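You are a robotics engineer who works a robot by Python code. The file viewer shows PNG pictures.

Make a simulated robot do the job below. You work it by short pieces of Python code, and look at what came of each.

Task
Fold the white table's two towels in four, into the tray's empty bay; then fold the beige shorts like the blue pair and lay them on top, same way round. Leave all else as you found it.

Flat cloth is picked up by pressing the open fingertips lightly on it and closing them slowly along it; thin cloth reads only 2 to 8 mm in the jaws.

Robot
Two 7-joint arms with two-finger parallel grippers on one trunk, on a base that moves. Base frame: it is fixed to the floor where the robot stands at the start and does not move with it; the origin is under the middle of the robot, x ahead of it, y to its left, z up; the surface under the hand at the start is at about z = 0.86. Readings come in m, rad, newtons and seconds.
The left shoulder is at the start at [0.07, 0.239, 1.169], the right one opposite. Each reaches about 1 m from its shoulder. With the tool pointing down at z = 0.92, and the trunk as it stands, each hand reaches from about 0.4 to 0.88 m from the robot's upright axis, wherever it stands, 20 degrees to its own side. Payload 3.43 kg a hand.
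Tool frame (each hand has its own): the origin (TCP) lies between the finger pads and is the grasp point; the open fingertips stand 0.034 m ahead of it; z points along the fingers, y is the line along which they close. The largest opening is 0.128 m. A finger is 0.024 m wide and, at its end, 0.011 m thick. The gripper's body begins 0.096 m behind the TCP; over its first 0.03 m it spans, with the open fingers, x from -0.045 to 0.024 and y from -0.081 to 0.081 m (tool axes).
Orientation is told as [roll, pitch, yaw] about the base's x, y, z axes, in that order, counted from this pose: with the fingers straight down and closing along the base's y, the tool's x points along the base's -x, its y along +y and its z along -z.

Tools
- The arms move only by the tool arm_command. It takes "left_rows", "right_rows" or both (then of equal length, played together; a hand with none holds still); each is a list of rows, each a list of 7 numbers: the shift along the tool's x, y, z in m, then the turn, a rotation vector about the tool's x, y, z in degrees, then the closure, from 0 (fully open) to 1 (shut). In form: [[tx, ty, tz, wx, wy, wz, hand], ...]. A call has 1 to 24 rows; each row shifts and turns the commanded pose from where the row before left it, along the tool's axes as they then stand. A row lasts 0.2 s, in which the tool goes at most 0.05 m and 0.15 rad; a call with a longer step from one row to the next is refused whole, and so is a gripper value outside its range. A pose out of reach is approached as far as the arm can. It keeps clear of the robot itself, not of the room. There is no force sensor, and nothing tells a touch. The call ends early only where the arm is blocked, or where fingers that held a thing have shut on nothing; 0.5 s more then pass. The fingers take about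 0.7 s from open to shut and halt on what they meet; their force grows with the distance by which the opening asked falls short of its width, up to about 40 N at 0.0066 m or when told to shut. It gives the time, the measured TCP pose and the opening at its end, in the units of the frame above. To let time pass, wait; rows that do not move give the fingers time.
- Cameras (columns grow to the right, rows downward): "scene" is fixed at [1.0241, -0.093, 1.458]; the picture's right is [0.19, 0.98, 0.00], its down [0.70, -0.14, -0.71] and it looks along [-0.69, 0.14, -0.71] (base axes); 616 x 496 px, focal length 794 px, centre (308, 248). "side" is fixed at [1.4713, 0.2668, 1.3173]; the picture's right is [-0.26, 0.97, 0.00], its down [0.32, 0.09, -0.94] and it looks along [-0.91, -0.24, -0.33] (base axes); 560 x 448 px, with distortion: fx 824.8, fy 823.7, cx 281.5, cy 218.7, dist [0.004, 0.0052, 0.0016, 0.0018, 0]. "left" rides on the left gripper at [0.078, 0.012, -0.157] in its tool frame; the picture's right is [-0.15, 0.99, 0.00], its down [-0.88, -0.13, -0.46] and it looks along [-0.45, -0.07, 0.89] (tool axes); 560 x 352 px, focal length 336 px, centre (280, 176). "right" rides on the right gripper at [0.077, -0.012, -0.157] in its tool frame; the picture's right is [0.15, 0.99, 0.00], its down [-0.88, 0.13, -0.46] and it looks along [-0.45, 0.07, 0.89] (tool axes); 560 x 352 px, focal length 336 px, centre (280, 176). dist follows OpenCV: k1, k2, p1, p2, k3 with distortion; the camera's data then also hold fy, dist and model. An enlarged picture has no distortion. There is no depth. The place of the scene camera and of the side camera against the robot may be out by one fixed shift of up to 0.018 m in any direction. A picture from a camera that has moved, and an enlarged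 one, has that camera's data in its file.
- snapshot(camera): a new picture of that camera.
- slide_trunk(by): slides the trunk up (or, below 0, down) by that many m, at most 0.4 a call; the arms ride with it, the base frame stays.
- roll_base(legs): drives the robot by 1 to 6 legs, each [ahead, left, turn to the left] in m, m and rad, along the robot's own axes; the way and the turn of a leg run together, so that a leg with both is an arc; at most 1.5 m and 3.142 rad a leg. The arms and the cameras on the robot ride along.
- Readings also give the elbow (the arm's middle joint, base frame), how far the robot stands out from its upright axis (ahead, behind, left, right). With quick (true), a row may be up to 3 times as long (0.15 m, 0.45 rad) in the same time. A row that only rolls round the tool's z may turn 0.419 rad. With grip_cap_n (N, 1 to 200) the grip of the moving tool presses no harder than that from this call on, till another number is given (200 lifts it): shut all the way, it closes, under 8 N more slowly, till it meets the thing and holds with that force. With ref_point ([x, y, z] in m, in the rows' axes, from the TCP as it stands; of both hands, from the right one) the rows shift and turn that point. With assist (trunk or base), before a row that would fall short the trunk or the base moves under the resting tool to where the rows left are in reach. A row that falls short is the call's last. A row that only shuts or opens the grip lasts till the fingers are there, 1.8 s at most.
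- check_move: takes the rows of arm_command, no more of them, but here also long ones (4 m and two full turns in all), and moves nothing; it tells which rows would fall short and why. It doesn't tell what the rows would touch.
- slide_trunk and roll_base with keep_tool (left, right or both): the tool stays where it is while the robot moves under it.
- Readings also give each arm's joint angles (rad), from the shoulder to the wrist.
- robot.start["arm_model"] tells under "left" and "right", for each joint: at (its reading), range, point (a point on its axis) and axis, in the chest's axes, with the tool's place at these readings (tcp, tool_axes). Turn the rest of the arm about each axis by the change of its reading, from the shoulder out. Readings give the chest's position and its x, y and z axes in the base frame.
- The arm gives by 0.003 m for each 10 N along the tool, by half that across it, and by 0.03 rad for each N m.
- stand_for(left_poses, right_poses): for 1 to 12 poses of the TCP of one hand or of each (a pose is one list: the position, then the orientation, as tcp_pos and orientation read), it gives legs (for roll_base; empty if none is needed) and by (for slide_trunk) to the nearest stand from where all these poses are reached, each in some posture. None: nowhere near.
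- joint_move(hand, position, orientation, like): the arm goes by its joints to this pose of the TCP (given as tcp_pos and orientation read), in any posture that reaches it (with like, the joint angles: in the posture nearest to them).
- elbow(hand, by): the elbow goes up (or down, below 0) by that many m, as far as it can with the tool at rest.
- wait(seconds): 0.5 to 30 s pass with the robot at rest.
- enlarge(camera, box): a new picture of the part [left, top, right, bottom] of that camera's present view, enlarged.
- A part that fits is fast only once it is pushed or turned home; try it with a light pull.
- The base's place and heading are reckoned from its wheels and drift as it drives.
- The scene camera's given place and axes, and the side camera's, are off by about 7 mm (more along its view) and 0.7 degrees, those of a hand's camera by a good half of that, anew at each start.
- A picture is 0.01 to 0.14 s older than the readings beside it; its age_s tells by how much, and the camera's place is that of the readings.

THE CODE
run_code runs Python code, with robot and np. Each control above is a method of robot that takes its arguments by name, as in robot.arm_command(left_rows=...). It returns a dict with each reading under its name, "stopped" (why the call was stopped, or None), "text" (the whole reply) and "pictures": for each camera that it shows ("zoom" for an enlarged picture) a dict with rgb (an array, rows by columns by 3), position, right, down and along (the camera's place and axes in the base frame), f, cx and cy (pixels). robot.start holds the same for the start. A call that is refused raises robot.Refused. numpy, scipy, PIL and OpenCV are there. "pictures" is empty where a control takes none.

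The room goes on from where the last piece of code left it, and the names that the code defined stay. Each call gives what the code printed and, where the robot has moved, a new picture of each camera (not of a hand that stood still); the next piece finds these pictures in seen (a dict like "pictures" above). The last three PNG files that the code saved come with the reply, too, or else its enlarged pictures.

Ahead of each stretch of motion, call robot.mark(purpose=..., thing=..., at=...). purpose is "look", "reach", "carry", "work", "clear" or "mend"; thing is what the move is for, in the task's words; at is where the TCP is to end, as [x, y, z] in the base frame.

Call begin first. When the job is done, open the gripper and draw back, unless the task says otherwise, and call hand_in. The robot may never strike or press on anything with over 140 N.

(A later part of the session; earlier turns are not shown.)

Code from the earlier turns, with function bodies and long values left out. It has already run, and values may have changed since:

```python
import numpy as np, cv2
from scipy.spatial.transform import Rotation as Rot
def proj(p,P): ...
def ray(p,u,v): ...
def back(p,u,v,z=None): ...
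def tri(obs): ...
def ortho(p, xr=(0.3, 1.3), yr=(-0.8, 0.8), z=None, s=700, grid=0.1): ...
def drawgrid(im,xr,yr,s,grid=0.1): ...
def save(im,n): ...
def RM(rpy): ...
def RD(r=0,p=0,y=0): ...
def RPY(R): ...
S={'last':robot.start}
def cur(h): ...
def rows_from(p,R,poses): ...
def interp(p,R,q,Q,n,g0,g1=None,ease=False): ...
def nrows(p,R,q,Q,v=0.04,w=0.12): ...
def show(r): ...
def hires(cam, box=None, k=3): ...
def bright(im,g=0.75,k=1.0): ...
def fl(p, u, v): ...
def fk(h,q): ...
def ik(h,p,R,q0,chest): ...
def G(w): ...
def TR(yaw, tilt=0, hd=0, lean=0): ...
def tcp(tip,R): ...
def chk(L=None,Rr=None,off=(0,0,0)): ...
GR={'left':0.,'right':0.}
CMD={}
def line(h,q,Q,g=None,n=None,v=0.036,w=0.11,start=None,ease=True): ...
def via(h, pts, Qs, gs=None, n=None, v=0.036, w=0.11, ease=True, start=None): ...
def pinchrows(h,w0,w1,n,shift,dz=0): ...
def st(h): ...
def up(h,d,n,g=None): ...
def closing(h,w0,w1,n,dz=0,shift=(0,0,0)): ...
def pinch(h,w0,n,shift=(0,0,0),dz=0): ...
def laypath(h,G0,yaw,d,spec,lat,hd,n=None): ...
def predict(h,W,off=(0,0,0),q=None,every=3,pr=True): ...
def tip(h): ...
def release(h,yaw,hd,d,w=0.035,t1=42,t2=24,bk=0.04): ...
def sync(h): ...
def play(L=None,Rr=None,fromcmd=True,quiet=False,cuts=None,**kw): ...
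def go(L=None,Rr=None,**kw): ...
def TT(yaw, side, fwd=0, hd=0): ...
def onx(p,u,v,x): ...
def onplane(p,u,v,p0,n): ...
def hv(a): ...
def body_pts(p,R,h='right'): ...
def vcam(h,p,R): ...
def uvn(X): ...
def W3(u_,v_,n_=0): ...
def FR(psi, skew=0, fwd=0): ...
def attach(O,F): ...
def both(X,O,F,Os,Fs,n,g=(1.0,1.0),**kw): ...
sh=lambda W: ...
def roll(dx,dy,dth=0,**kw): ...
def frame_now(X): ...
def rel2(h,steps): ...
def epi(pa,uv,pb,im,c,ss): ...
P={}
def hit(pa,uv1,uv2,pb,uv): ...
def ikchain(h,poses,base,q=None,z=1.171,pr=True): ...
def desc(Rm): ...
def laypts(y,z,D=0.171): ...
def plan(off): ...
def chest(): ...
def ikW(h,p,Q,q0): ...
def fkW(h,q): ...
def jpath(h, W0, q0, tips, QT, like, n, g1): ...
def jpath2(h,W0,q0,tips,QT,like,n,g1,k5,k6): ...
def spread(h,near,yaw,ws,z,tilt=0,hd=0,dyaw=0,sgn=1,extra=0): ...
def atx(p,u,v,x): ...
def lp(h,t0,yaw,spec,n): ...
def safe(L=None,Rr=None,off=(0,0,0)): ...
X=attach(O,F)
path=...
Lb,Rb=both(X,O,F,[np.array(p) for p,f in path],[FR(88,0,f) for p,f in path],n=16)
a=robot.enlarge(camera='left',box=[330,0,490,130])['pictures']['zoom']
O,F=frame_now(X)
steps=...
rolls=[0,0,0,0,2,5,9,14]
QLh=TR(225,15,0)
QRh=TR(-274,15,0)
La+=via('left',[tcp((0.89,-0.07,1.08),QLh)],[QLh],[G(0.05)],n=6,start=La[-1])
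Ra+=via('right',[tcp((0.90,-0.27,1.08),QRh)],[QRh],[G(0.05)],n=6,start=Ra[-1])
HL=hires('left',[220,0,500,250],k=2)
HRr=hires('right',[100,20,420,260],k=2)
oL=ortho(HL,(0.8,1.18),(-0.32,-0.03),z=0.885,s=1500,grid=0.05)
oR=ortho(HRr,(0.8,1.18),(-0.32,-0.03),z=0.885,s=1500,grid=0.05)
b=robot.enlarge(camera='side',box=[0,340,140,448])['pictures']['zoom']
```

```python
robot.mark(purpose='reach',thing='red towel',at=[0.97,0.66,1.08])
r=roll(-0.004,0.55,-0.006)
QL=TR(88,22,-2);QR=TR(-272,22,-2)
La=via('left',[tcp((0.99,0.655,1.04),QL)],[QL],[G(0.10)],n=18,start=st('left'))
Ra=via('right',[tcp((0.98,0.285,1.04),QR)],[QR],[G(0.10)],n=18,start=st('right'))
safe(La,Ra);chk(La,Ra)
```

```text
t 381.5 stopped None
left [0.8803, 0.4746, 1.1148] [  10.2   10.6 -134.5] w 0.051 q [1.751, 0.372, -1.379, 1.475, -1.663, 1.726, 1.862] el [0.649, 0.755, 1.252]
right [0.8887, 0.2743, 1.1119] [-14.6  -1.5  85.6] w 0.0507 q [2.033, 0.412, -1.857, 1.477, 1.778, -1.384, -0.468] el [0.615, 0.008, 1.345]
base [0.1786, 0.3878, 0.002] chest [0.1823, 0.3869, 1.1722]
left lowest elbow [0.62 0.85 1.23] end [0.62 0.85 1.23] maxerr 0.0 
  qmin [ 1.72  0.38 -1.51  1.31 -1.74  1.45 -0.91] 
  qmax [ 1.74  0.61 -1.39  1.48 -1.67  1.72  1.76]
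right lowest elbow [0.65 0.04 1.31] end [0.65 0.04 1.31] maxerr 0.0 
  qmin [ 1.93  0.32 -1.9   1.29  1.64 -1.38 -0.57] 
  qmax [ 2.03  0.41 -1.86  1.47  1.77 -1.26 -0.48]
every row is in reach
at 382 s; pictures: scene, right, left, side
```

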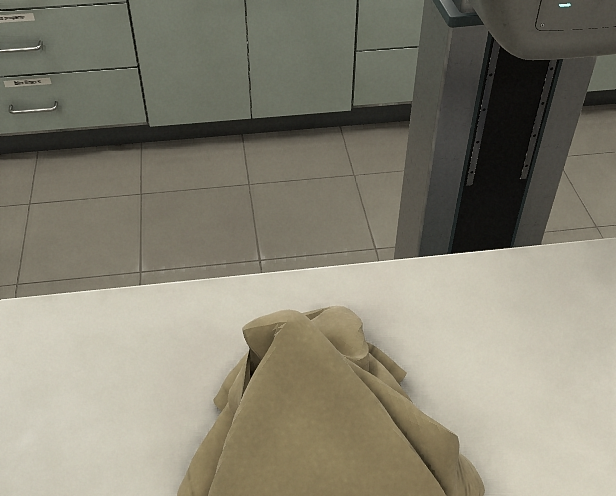

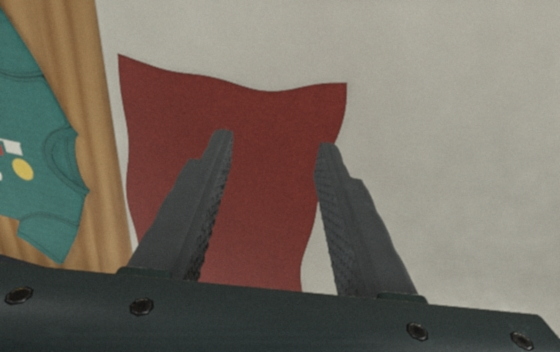

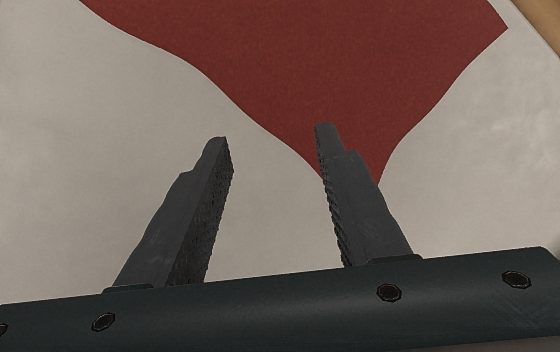

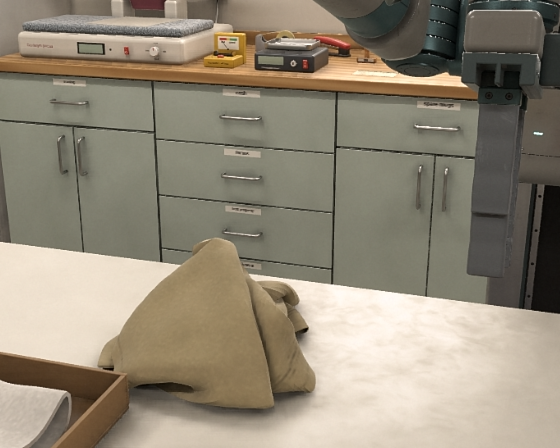

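```python
P0r,P0l=seen['right'],seen['left']
print([back(P0r,*uv,0.862).round(3).tolist() for uv in[(347,83),(118,54),(270,91),(210,78)]])
La=via('left',[tcp((0.99,0.655,1.04),QL)],[QL],[G(0.10)],n=12,start=st('left'))
Ra=via('right',[tcp((0.98,0.285,1.04),QR)],[QR],[G(0.10)],n=12,start=st('right'))
r=go(La,Ra,quick=True)
oL=ortho(seen['left'],(0.8,1.25),(0.35,0.85),z=0.862,s=1200,grid=0.05); oR=ortho(seen['right'],(0.8,1.25),(0.15,0.65),z=0.862,s=1200,grid=0.05)
save(np.hstack([oL,oR]),'o.png')
```

```text
[[0.875, 0.274, 0.862], [1.179, 0.272, 0.862], [0.967, 0.295, 0.862], [1.047, 0.288, 0.862]]
t 385.2 stopped None
left [0.979, 0.658, 1.0742] [-21.7  -0.4  87.7] w 0.1002 q [1.723, 0.604, -1.492, 1.293, -1.733, 1.463, -0.925] el [0.612, 0.846, 1.231]
right [0.9665, 0.2888, 1.0709] [-21.7  -0.2  87.9] w 0.0996 q [1.937, 0.321, -1.892, 1.293, 1.639, -1.26, -0.565] el [0.64, 0.045, 1.311]
base [0.1785, 0.3881, 0.002] chest [0.1827, 0.3895, 1.1714]
left err mm [1.7 2.6 2.7] deg [ 0.4  0.3 -0.3]
right err mm [-0.8  3.4 -0.6] deg [ 0.2  0.3 -0.1]
at 385 s; pictures: scene, right, left, side, o.png
```

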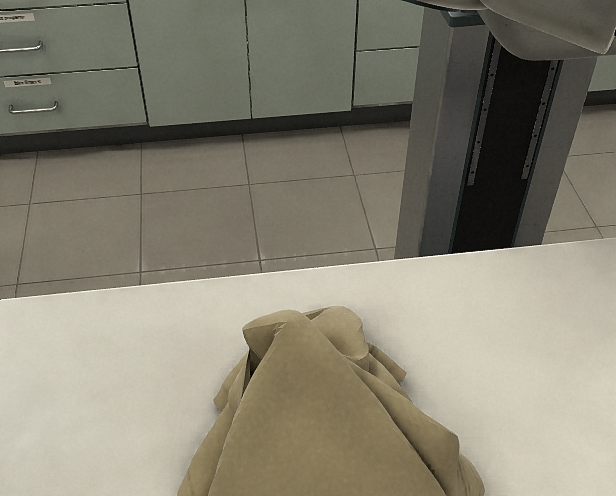

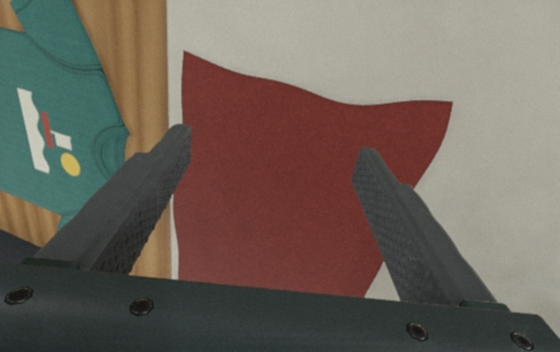

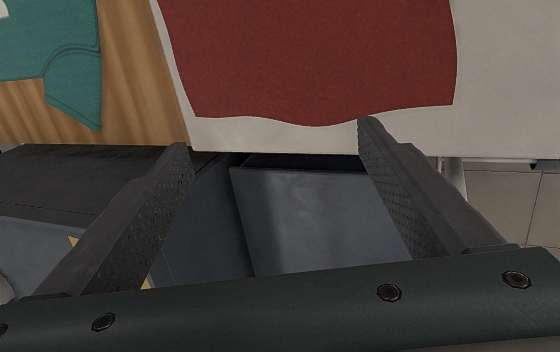

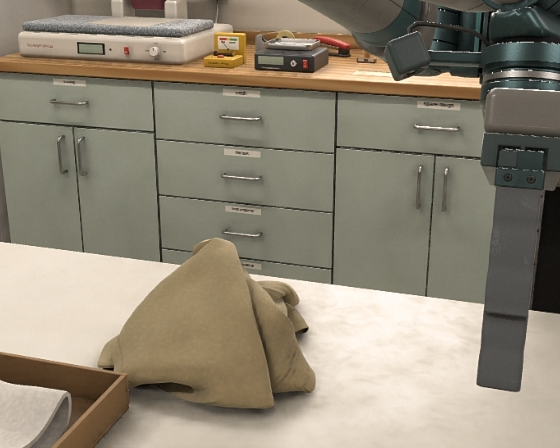

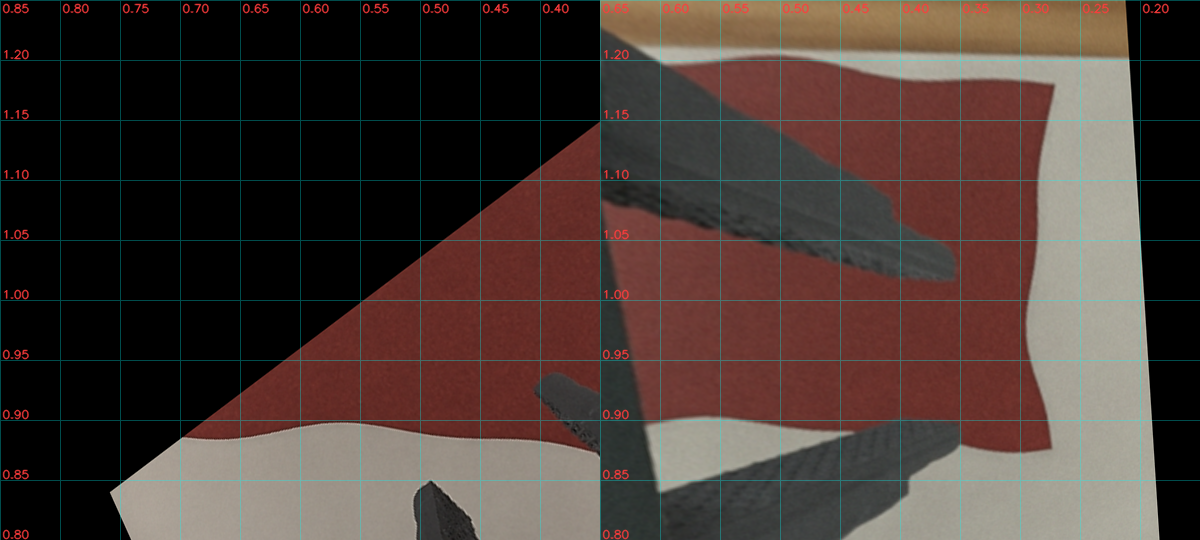

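```python
pl_,pr_=seen['left'],seen['right']
print('left end',[back(pl_,*uv,0.862).round(3).tolist() for uv in[(453,104),(196,116),(320,126),(380,113),(270,118)]])
print('right end',[back(pr_,*uv,0.862).round(3).tolist() for uv in[(453,101),(184,51),(350,105),(280,82)]])
print('table corner',back(pl_,192,151,0.86).round(3),back(pl_,550,158,0.86).round(3))
oL=ortho(pl_,(0.8,1.25),(0.45,0.85),z=0.862,s=1200,grid=0.05); oR=ortho(pr_,(0.8,1.25),(0.2,0.6),z=0.862,s=1200,grid=0.05)
save(np.hstack([oL,oR]),'o.png')
a=robot.enlarge(camera='left',box=[380,120,560,260])['pictures']['zoom']; save(bright(a['rgb'],0.8,1.1),'a.png')
save(bright(P['right']['rgb'],0.9,1.0),'old.png')
```

```text
left end [[0.889, 0.696, 0.862], [1.193, 0.688, 0.862], [1.025, 0.711, 0.862], [0.958, 0.7, 0.862], [1.086, 0.698, 0.862]]
right end [[0.874, 0.273, 0.862], [1.178, 0.272, 0.862], [0.969, 0.296, 0.862], [1.051, 0.286, 0.862]]
table corner [1.22 0.74 0.86] [0.805 0.755 0.86 ]
at 385 s; pictures: o.png, a.png, old.png
```

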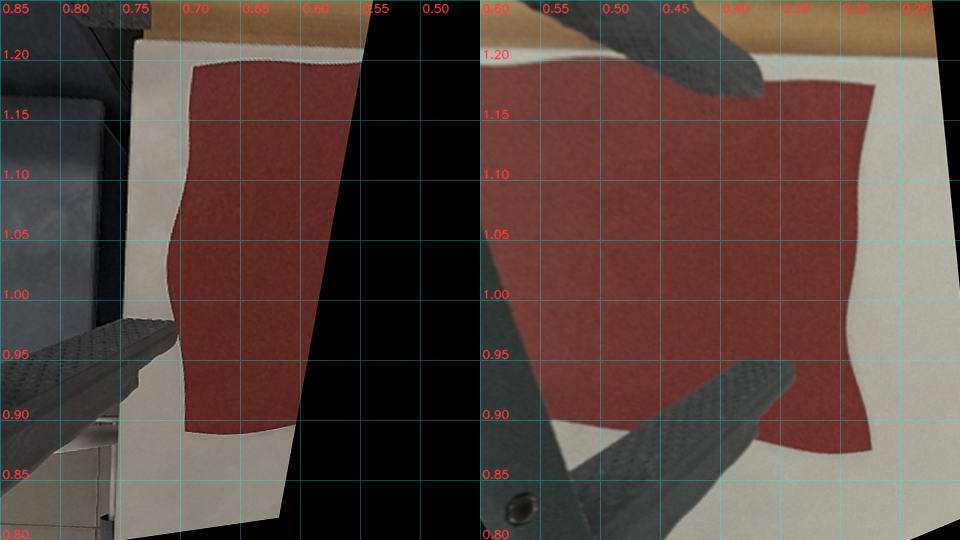

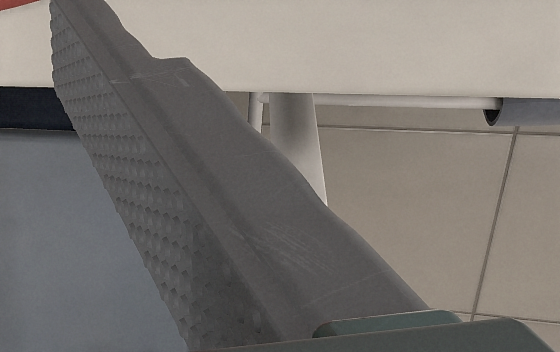

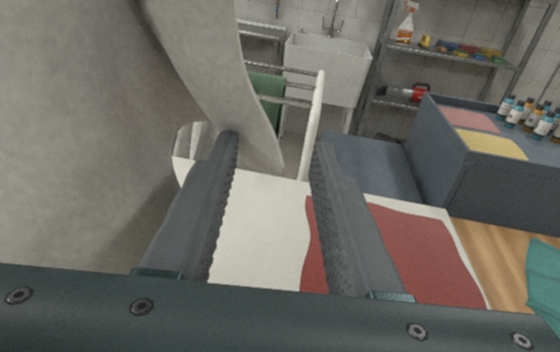

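```python
def xyline(p,u,v): d=ray(p,u,v); return p['position'][:2],d[:2]/np.linalg.norm(d[:2])
a0,d0=xyline(P['right'],303,178); a1,d1=xyline(a,293,97)
t=np.linalg.solve(np.c_[d0,-d1],a1-a0); print('post',(a0+t[0]*d0).round(3))
sync('left');sync('right');GR['left']=GR['right']=G(0.10)
d=hv(-2.5); w=0.10
MID={'left':np.array([1.041,0.672,0]),'right':np.array([1.028,0.321,0])}; YAW={'left':87.5,'right':-272.5}
def dragpose(h,s,tilt,z):
    Q=TR(YAW[h],tilt,-2.5); ey_=Q[:,1]*np.sign(Q[:,1]@d)
    piv=MID[h]+d*(-(w/2+0.009)+s); piv[2]=z
    return tcp(piv+ey_*(w/2+0.009),Q),Q
A={};D={}
for h in MID:
    p1,Q1=dragpose(h,0,21,0.89);p2,_=dragpose(h,0,21,0.8595)
    A[h]=via(h,[p1,p2],[Q1,Q1],n=8,start=st(h))
    D[h]=[]
    for i in range(1,11):
        f=i/10; f=0.6*f+0.4*(0.5-0.5*np.cos(np.pi*f)); D[h].append((*dragpose(h,-0.12*f,21*(1-f),0.8595),G(w)))
Fd={}
for h in MID:
    g0=MID[h]-0.12*d; sh=np.array([0,-0.05,0])
    sp=[(0.01,0.93,0),(0.035,1.0,0),(0.017,0.972,4),(-0.015,0.952,10),(-0.055,0.915,25),(-0.11,0.882,42)]
    Fd[h]=via(h,[tcp(np.r_[(g0+s*d+sh*(i>0))[:2],z],TR(YAW[h],t,-2.5)) for i,(s,z,t) in enumerate(sp)],[TR(YAW[h],t,-2.5) for s,z,t in sp],n=20,start=D[h][-1])
safe(A['left']+D['left']+Fd['left'],A['right']+D['right']+Fd['right']); chk(A['left']+D['left'],A['right']+D['right'])
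```

```text
post [0.88  0.809]
left lowest elbow [0.52 0.96 1.11] end [0.52 0.96 1.11] maxerr 0.0 
  qmin [ 1.36  0.41 -1.59  0.95 -2.51  1.22 -1.07] 
  qmax [ 1.7   0.95 -1.5   2.28 -1.54  1.72 -0.17]
right lowest elbow [0.68 0.09 1.2 ] end [ 0.64 -0.02  1.22] maxerr 0.0 
  qmin [ 1.67  0.17 -2.04  0.97  0.72 -1.55 -0.83] 
  qmax [ 1.91  0.5  -1.84  2.25  1.89 -1.1   0.44]
every row is in reach
at 385 s; pictures: scene, side
```

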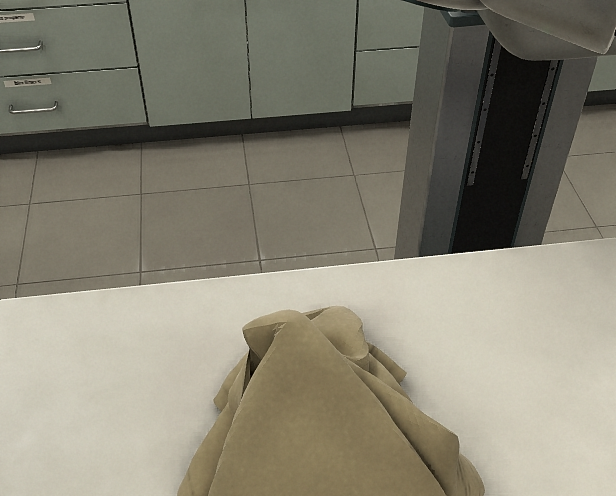

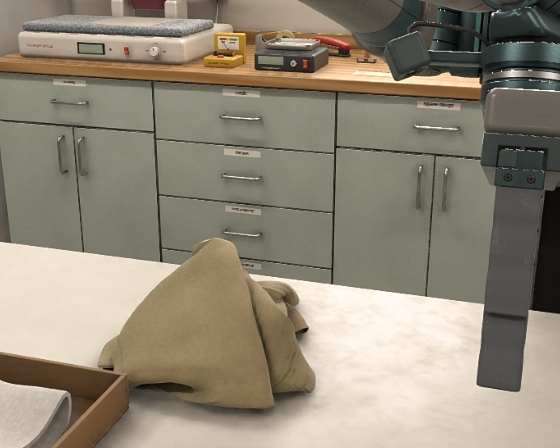

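```python
robot.mark(purpose='reach',thing='red towel',at=[float(v) for v in A['left'][-1][0]])
r=robot.elbow(hand='left',by=0.11);S['last']=r;print(r['left_elbow'],r['stopped'])
sync('left');GR['left']=G(0.10)
for h in MID:
    p1,Q1=dragpose(h,0,21,0.89);p2,_=dragpose(h,0,21,0.8595)
    A[h]=via(h,[p1,p2],[Q1,Q1],n=8,start=st(h))
safe(A['left']+D['left']+Fd['left'],A['right']+D['right']+Fd['right'])
r=go(A['left'],A['right'])
```

```text
[0.591, 0.819, 1.345] None
left lowest elbow [0.64 0.8  1.24] end [0.55 0.93 1.25] maxerr 0.0 
  qmin [ 1.79  0.35 -2.31  0.95 -2.55  0.87 -1.15] 
  qmax [ 2.06  0.82 -2.15  2.28 -1.03  1.43  0.21]
right lowest elbow [0.68 0.09 1.2 ] end [ 0.65 -0.02  1.22] maxerr 0.0 
  qmin [ 1.67  0.17 -2.05  0.97  0.71 -1.54 -0.83] 
  qmax [ 1.9   0.5  -1.84  2.24  1.89 -1.09  0.44]
t 389.0 stopped None
left [1.0241, 0.673, 0.9152] [-21.    0.3  87.8] w 0.0999 q [1.773, 0.471, -2.152, 1.08, -1.358, 0.913, -1.031] el [0.635, 0.8, 1.235]
right [1.0114, 0.3219, 0.9159] [-20.9  -0.1  87.4] w 0.099 q [1.684, 0.175, -1.937, 1.038, 1.541, -1.103, -0.604] el [0.673, 0.107, 1.21]
base [0.1785, 0.3881, 0.002] chest [0.1817, 0.3896, 1.173]
left err mm [-0.8  0.3  2.8] deg [-0.3  0.   0.3]
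right err mm [-0.5  0.2  3.5] deg [ 0.1  0.1 -0.1]
at 389 s; pictures: scene, right, left, side
```

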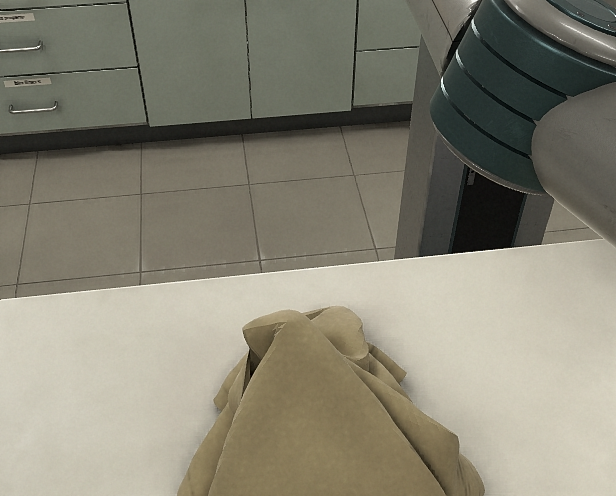

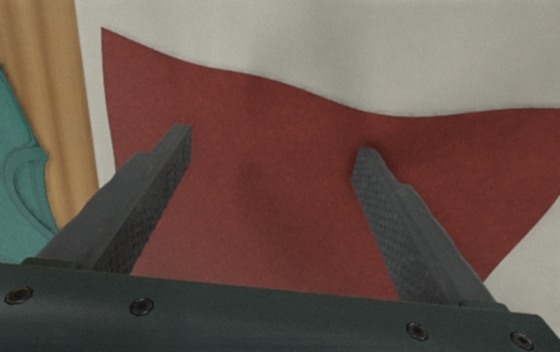

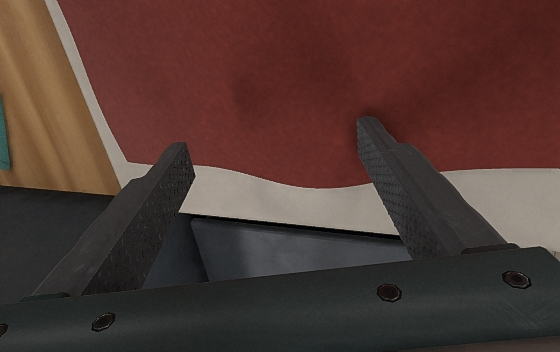

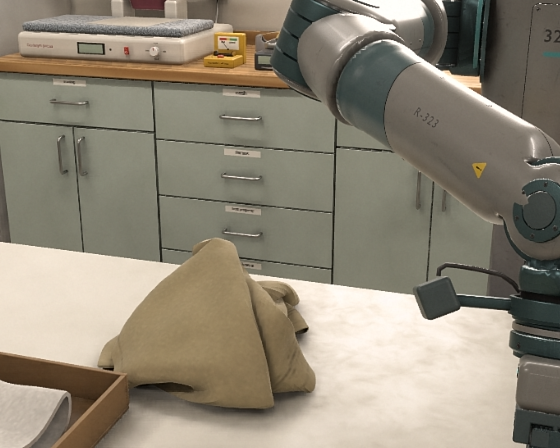

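```python
robot.mark(purpose='work',thing='red towel',at=[float(v) for v in D['left'][-1][0]])
r=go(D['left'],D['right'])
pl_,pr_=r['pictures'].get('left'),r['pictures'].get('right')
pl_=robot.snapshot(camera='left')['pictures']['left'];pr_=robot.snapshot(camera='right')['pictures']['right']
oL=ortho(pl_,(0.72,1.12),(0.52,0.8),z=0.862,s=1500,grid=0.05); oR=ortho(pr_,(0.72,1.12),(0.22,0.5),z=0.862,s=1500,grid=0.05)
save(np.hstack([oL,oR]),'o.png')
```

```text
t 391.5 stopped None
left [0.9211, 0.677, 0.8957] [-0.1  0.3 87.4] w 0.0999 q [1.787, 0.518, -2.142, 1.187, -1.204, 1.222, -1.07] el [0.626, 0.818, 1.238]
right [0.9085, 0.3268, 0.8965] [-0.1 -0.1 87.3] w 0.0993 q [1.677, 0.216, -1.897, 1.148, 1.791, -1.332, -0.63] el [0.671, 0.089, 1.206]
base [0.1785, 0.3881, 0.002] chest [0.182, 0.3895, 1.1716]
left err mm [-0.  -0.2  2.2] deg [-0.3 -0.1 -0.1]
right err mm [0.4 0.6 3. ] deg [ 0.1 -0.1 -0.2]
at 392 s; pictures: scene, right, left, side, o.png
```

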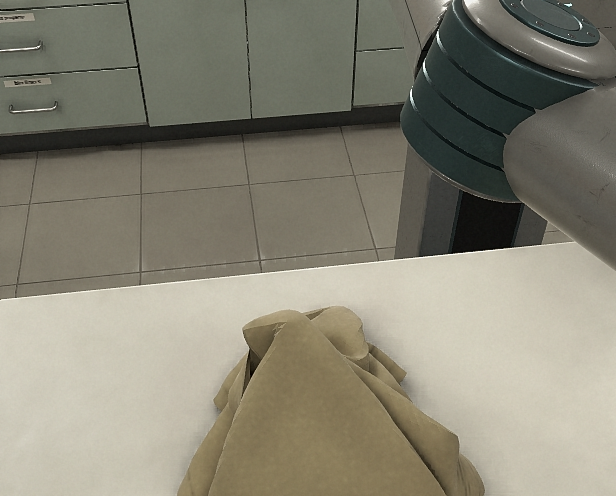

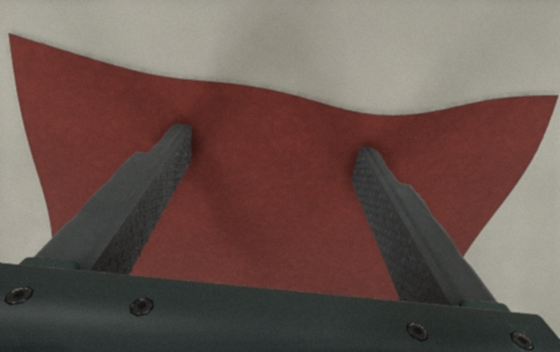

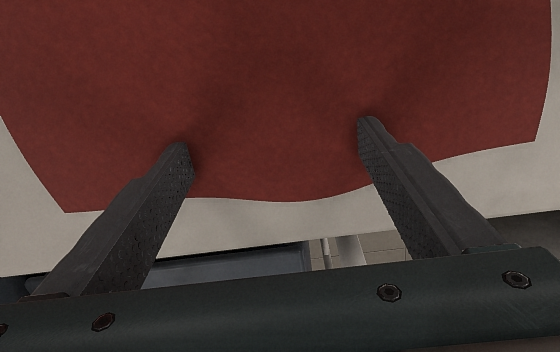

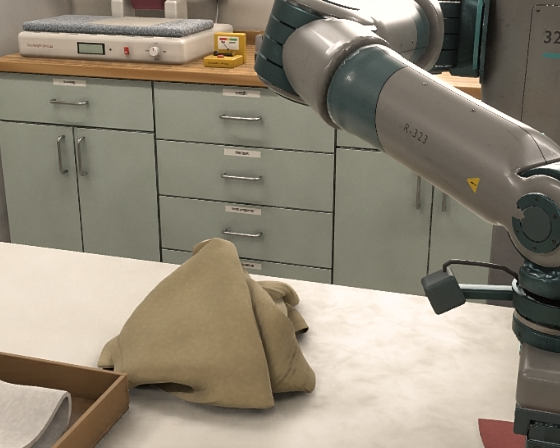

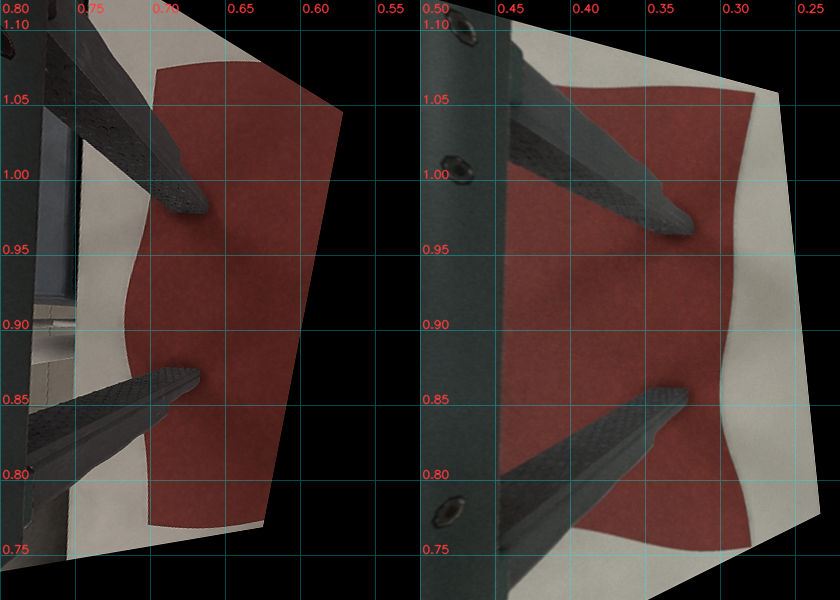

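```python
r=go([(CMD['left'][0]-[0,0,0.0005],CMD['left'][1],1.0)],[(*CMD['right'],1.0)])
```

```text
t 396.7 stopped None
left [0.9201, 0.6769, 0.8956] [-0.2  0.4 87.4] w 0.0027 q [1.785, 0.522, -2.138, 1.189, -1.206, 1.22, -1.07] el [0.625, 0.819, 1.237]
right [0.9071, 0.3272, 0.8965] [-0.1 -0.2 87. ] w 0.0033 q [1.676, 0.216, -1.897, 1.15, 1.789, -1.332, -0.625] el [0.671, 0.089, 1.206]
base [0.1785, 0.3881, 0.002] chest [0.181, 0.3894, 1.1716]
left err mm [-1.  -0.3  2.6] deg [-0.4 -0.2 -0.1]
right err mm [-1.  1.  3.] deg [ 0.2 -0.1 -0.5]
at 397 s; pictures: scene, right, left, side
```

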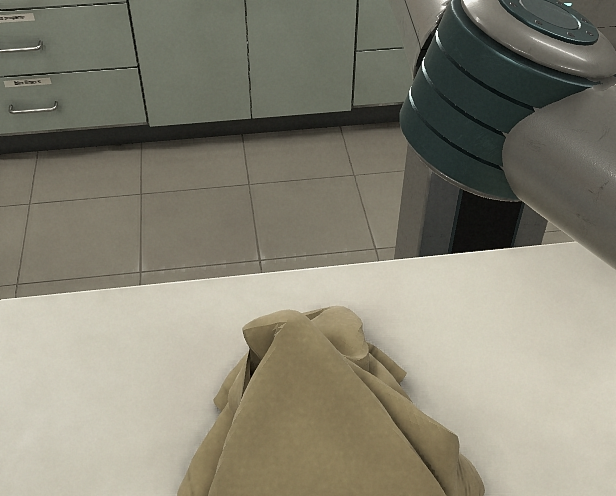

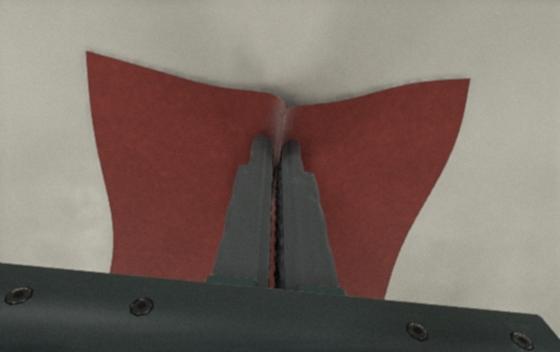

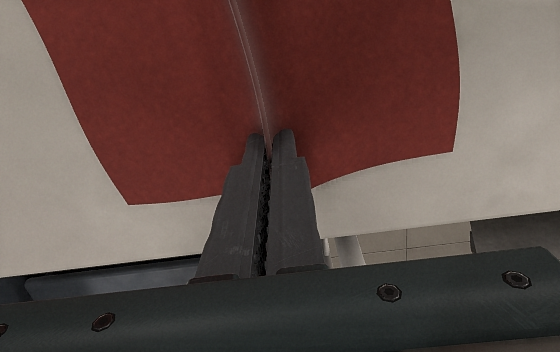

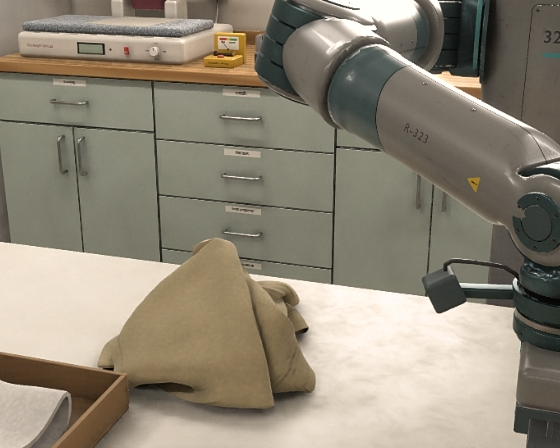

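```python
G0={h:np.r_[tip(h)[:2],0] for h in MID}
SH={'left':np.array([0,-0.058,0]),'right':np.array([0,-0.062,0])}
U={}
for h in MID:
    Q=TR(YAW[h],0)
    U[h]=via(h,[tcp(G0[h]+0.004*d+[0,0,0.93],Q),tcp(G0[h]+0.018*d+0.35*SH[h]+[0,0,0.99],Q),tcp(G0[h]+0.035*d+SH[h]+[0,0,1.003],Q)],[Q,Q,Q],n=9,start=st(h))
safe(U['left'],U['right']);chk(U['left'],U['right'])
robot.mark(purpose='work',thing='red towel',at=[float(v) for v in U['left'][-1][0]])
r=go(U['left'],U['right'])
```

```text
left lowest elbow [0.63 0.82 1.24] end [0.64 0.75 1.29] maxerr 0.0 
  qmin [ 1.8   0.34 -2.14  0.94 -1.2   1.25 -1.13] 
  qmax [ 1.92  0.52 -2.07  1.18 -1.09  1.47 -1.07]
right lowest elbow [0.68 0.09 1.21] end [0.66 0.07 1.27] maxerr 0.0 
  qmin [ 1.69  0.21 -1.89  0.97  1.8  -1.55 -0.84] 
  qmax [ 1.83  0.26 -1.83  1.15  1.89 -1.36 -0.64]
every row is in reach
t 399.1 stopped None
left [0.9563, 0.6164, 1.0369] [ 0.   0.2 87.4] w 0.0027 q [1.913, 0.351, -2.066, 0.951, -1.093, 1.466, -1.126] el [0.639, 0.75, 1.296]
right [0.9433, 0.2633, 1.0376] [ 0.  -0.3 87.2] w 0.003 q [1.833, 0.262, -1.831, 0.988, 1.887, -1.548, -0.829] el [0.658, 0.07, 1.273]
base [0.1785, 0.3881, 0.002] chest [0.1832, 0.3891, 1.1719]
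left err mm [ 0.2 -1.3 -0.1] deg [-0.2  0.  -0.1]
right err mm [0.2 0.6 0.6] deg [ 0.3 -0.  -0.3]
at 400 s; pictures: scene, right, left, side
```

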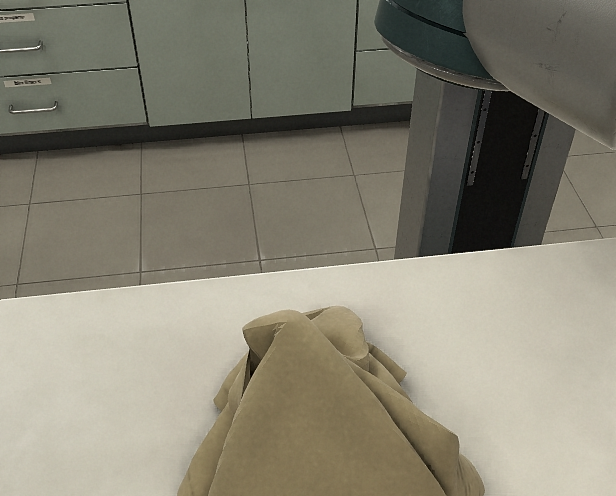

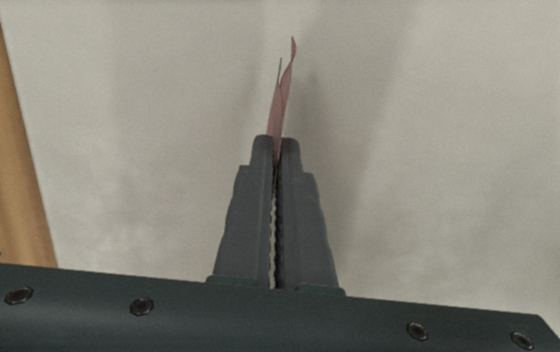

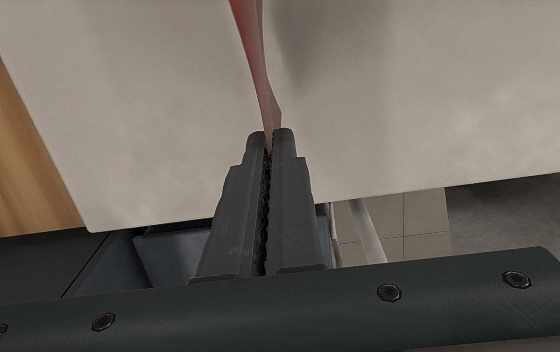

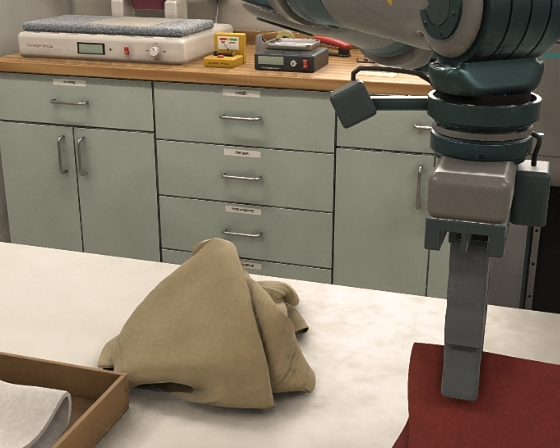

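```python
T0={h:tip(h) for h in MID}
sp=[(-0.02,0.975,4),(-0.052,0.953,12),(-0.095,0.915,26),(-0.146,0.880,42)]
W={h:lp(h,T0[h],YAW[h],sp,12) for h in MID}
def rel_after(h,W):
    keep=(CMD[h],GR[h]); CMD[h]=W[-1][:2]; WL,p,Q=release(h,YAW[h],-2.5,d,w=0.03); CMD[h],GR[h]=keep
    Q2=TR(YAW[h]+(15 if h=='left' else -15),10,-2.5)
    return WL+via(h,[p,p+[0.025,0,0.06]],[Q,Q2],[G(0.03),G(0.06)],n=8,start=WL[-1])
Rl={h:rel_after(h,W[h]) for h in MID}
safe(W['left']+Rl['left'],W['right']+Rl['right']);chk(W['left']+Rl['left'],W['right']+Rl['right'])
```

```text
left lowest elbow [0.56 0.93 1.23] end [0.55 0.9  1.31] maxerr 0.0 
  qmin [ 1.82  0.4  -2.21  1.07 -2.54  0.96 -1.06] 
  qmax [ 2.06  0.84 -2.08  2.31 -1.12  1.4   0.18]
right lowest elbow [ 0.64 -0.03  1.21] end [ 0.62 -0.04  1.28] maxerr 0.0 
  qmin [ 1.71  0.3  -2.04  1.1   0.7  -1.49 -0.77] 
  qmax [ 1.87  0.56 -1.8   2.28  1.86 -1.21  0.42]
every row is in reach
at 400 s; pictures: scene, side
```

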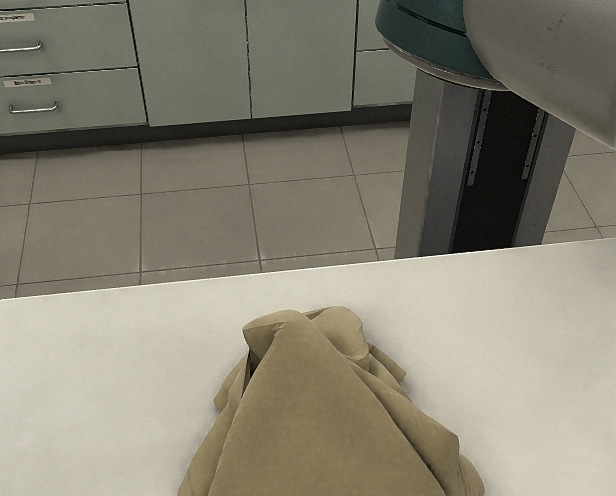

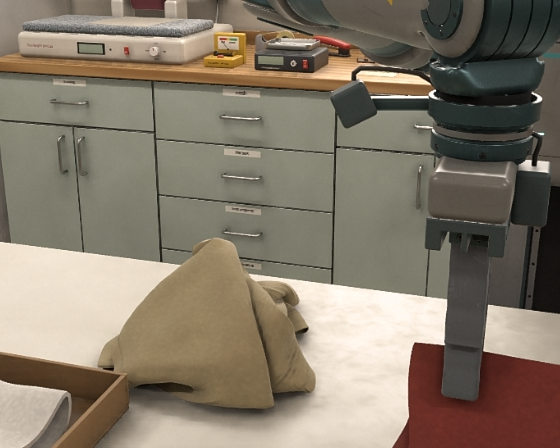

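```python
robot.mark(purpose='work',thing='red towel',at=[float(v) for v in W['left'][-1][0]])
r=go(W['left'],W['right'],quiet=True)
print(r['left_elbow'])
if not r['stopped']:
    robot.mark(purpose='clear',thing='red towel',at=[float(v) for v in Rl['left'][-1][0]])
    r=go(Rl['left'],Rl['right'])
pl_=robot.snapshot(camera='left')['pictures']['left'];pr_=robot.snapshot(camera='right')['pictures']['right']
oL=ortho(pl_,(0.7,1.0),(0.36,0.72),z=0.864,s=1500,grid=0.05); oR=ortho(pr_,(0.7,1.0),(0.16,0.52),z=0.864,s=1500,grid=0.05)
save(np.hstack([oL,oR]),'o.png')
```

```text
left err mm [ 0.8 -0.1  0.5] deg [-0.4  0.3 -0. ]
right err mm [0.6 1.5 1.7] deg [0.1 0.3 0.1]
[0.547, 0.931, 1.222]
t 406.8 stopped None
left [0.7808, 0.6264, 0.9991] [ -9.6   2.9 102.3] w 0.0597 q [2.047, 0.75, -2.061, 1.939, -1.457, 1.218, -0.239] el [0.548, 0.9, 1.311]
right [0.768, 0.2719, 0.9997] [-9.5 -2.7 72.6] w 0.06 q [1.95, 0.529, -1.904, 1.932, 1.655, -1.302, 0.101] el [0.61, -0.039, 1.305]
base [0.1785, 0.3881, 0.002] chest [0.1817, 0.3893, 1.1721]
left err mm [-0.6 -0.   0. ] deg [-0.3 -0.  -0. ]
right err mm [-0.4  0.5  0.6] deg [ 0.2  0.1 -0.1]
at 407 s; pictures: scene, right, left, side, o.png
```

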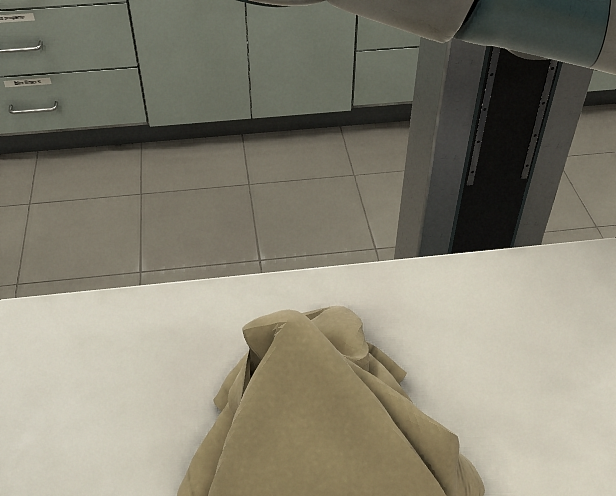

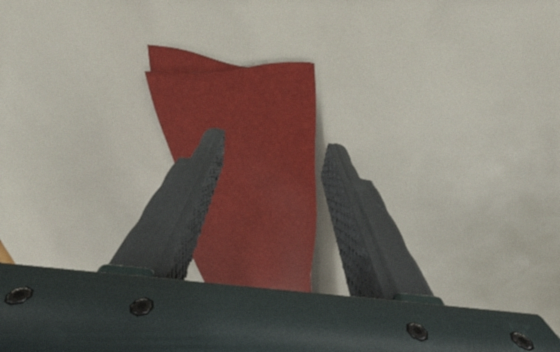

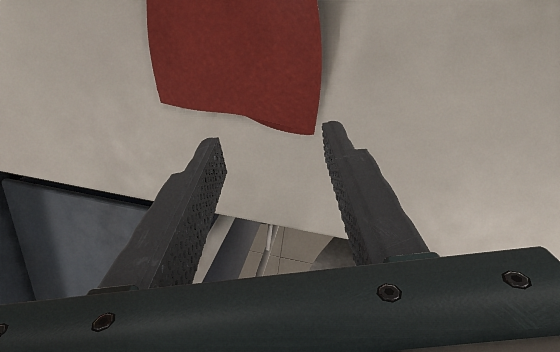

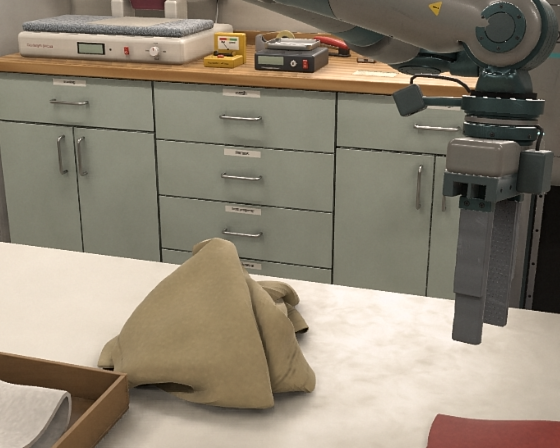

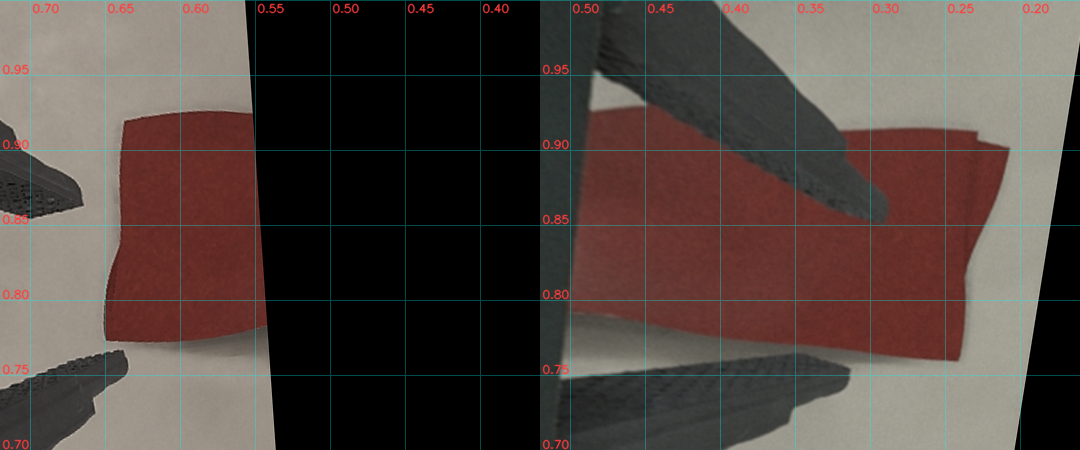

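```python
QL=TR(176.5,11,176.5);QR=TR(-363.5,14,-3.5)
FL=np.array([0.893,0.436,0.864]);FN=np.array([0.800,0.442,0.8645])
La=via('left',[tcp(FL+[0.005,0.03,0.085],TR(160,9,176.5)),tcp(FL+[0,0,0.03],QL)],[TR(160,9,176.5),QL],[0.0,0.0],n=13,start=st('left'))
Ra=via('right',[tcp(FN+[-0.025,-0.03,0.085],TR(-348,14,-3.5)),tcp(FN+[0,0,0.03],QR)],[TR(-348,14,-3.5),QR],[0.0,0.0],n=13,start=st('right'))
safe(La,Ra);chk(La,Ra)
robot.mark(purpose='reach',thing='red towel',at=[float(v) for v in La[-1][0]])
r=go(La,Ra)
```

```text
left lowest elbow [0.68 0.63 1.23] end [0.68 0.63 1.23] maxerr 0.0 
  qmin [ 1.75  0.06 -2.08  0.88 -1.42  1.24 -0.19] 
  qmax [ 2.03  0.68 -2.03  1.86 -0.99  1.51  0.63]
right lowest elbow [0.67 0.13 1.27] end [0.67 0.13 1.27] maxerr 0.0 
  qmin [ 1.83  0.11 -1.95  1.67  1.55 -1.3   0.2 ] 
  qmax [ 1.95  0.5  -1.9   1.93  1.66 -1.21  1.62]
every row is in reach
t 410.0 stopped None
left [0.8989, 0.436, 0.9274] [  0.  -11.1 176.6] w 0.1278 q [1.747, 0.063, -2.068, 0.89, -1.0, 1.473, 0.641] el [0.671, 0.628, 1.232]
right [0.7912, 0.443, 0.9284] [  0.  -13.9  -3.5] w 0.1281 q [1.836, 0.11, -1.951, 1.672, 1.552, -1.208, 1.623] el [0.665, 0.134, 1.273]
base [0.1785, 0.3881, 0.002] chest [0.1826, 0.3892, 1.1719]
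left err mm [-0.6  0.4  0. ] deg [0.  0.1 0.1]
right err mm [-0.6  0.5  0.9] deg [0.  0.1 0. ]
at 410 s; pictures: scene, right, left, side
```

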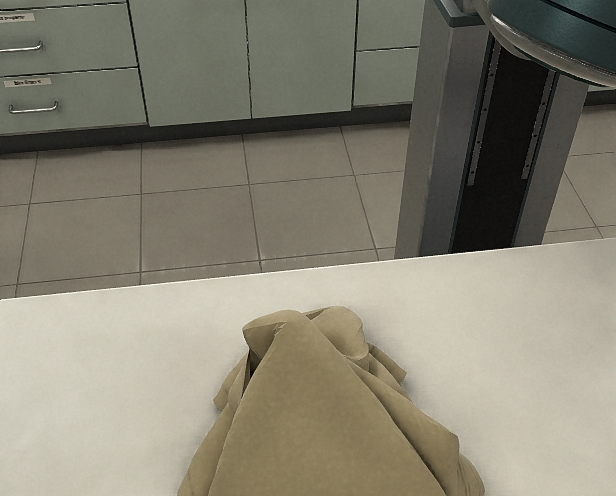

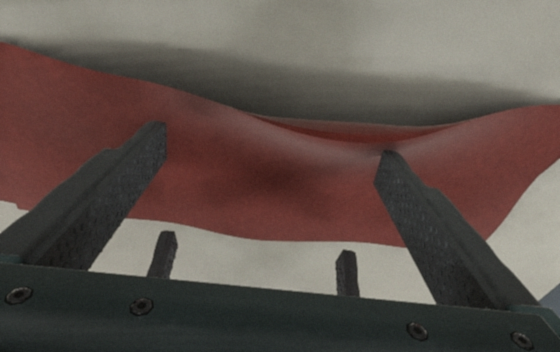

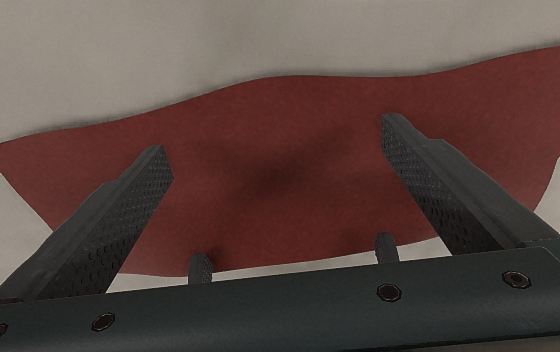

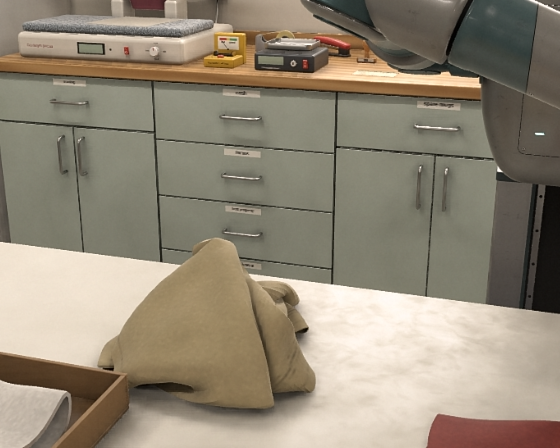

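```python
FN=np.array([0.803,0.442,0.8645]);FL=np.array([0.894,0.436,0.864])
pL=tcp(FL,QL);pR=tcp(FN,QR)
La=via('left',[pL],[QL],n=4,start=st('left'));Ra=via('right',[pR],[QR],n=4,start=st('right'))
robot.mark(purpose='work',thing='red towel',at=[float(v) for v in pL])
r=go(La,Ra)
```

```text
t 411.3 stopped None
left [0.9008, 0.4355, 0.8979] [  0.  -11.1 176.5] w 0.1278 q [1.703, 0.054, -2.077, 0.866, -1.018, 1.443, 0.628] el [0.674, 0.624, 1.213]
right [0.7943, 0.4429, 0.8986] [  0.  -13.9  -3.4] w 0.1281 q [1.789, 0.103, -1.974, 1.656, 1.503, -1.185, 1.634] el [0.669, 0.137, 1.252]
base [0.1785, 0.3881, 0.002] chest [0.1824, 0.389, 1.1719]
left err mm [ 0.3 -0.1  0.5] deg [ 0.   0.1 -0. ]
right err mm [-0.5  0.4  1.1] deg [0.  0.1 0.1]
at 411 s; pictures: scene, right, left, side
```

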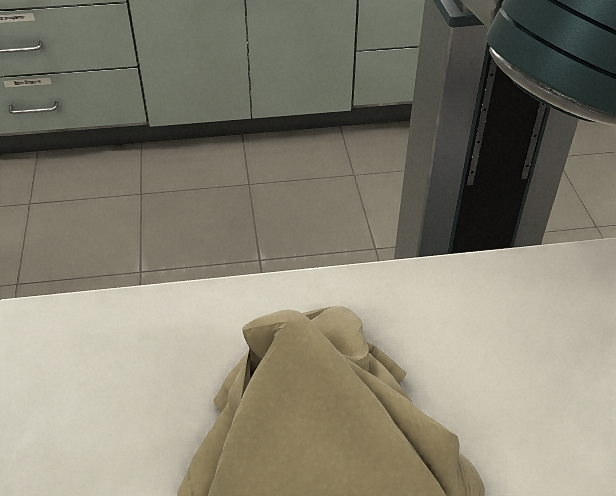

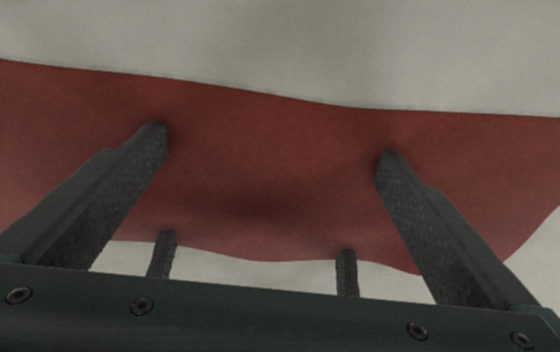

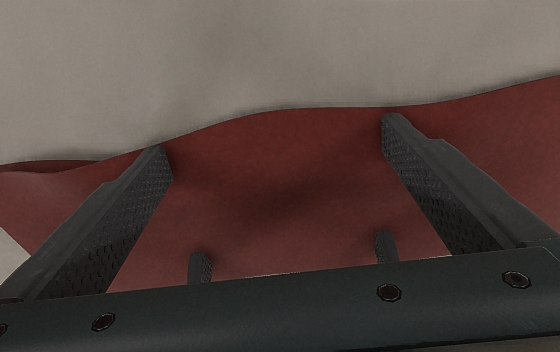

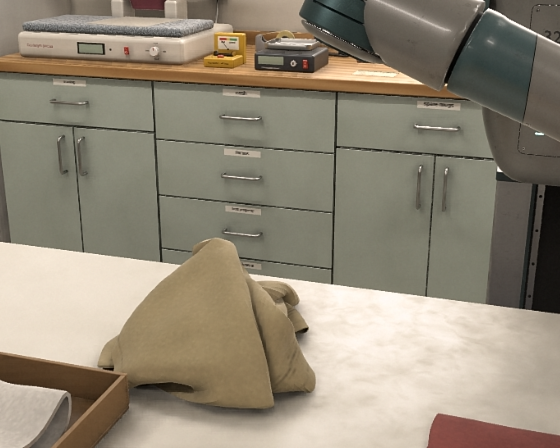

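```python
sx=np.array([-0.014,0.001,0])
La=[(pL+[0,0,0.004],QL,0.0),(pL+sx*0.6+[0,0,0.005],QL,0.0),(pL+sx+[0,0,0.003],QL,0.0)]
Ra=[(pR+[0,0,0.004],QR,0.0),(pR+sx*0.6+[0,0,0.005],QR,0.0),(pR+sx+[0,0,0.003],QR,0.0)]
pL=pL+sx-[0,0,0.0017];pR=pR+sx-[0,0,0.0014]
ws=[0.128,0.128,0.118,0.108,0.098,0.088,0.08,0.08]
La+=[(pL,QL,G(w)) for w in ws];Ra+=[(pR,QR,G(w)) for w in ws]
r=go(La,Ra)
a=robot.enlarge(camera='left',box=[150,50,410,213])['pictures']['zoom']
b=robot.enlarge(camera='right',box=[150,50,410,213])['pictures']['zoom']
save(np.hstack([bright(a['rgb'],0.7,1.2),bright(b['rgb'],0.7,1.2)]),'a.png')
```

```text
t 424.4 stopped None
left [0.8868, 0.4372, 0.8983] [ 1.000e-01 -1.100e+01  1.767e+02] w 0.0795 q [1.733, 0.082, -2.107, 0.965, -0.998, 1.396, 0.674] el [0.672, 0.637, 1.225]
right [0.7804, 0.4444, 0.8983] [  0.2 -14.   -3.6] w 0.0804 q [1.789, 0.105, -1.969, 1.698, 1.485, -1.189, 1.681] el [0.669, 0.136, 1.253]
base [0.1785, 0.3881, 0.002] chest [0.1815, 0.3892, 1.1724]
left err mm [0.3 0.6 2.6] deg [-0.1  0.   0.2]
right err mm [-0.4  0.9  2.2] deg [ 0.2  0.  -0.1]
at 424 s; pictures: scene, right, left, side, a.png
```

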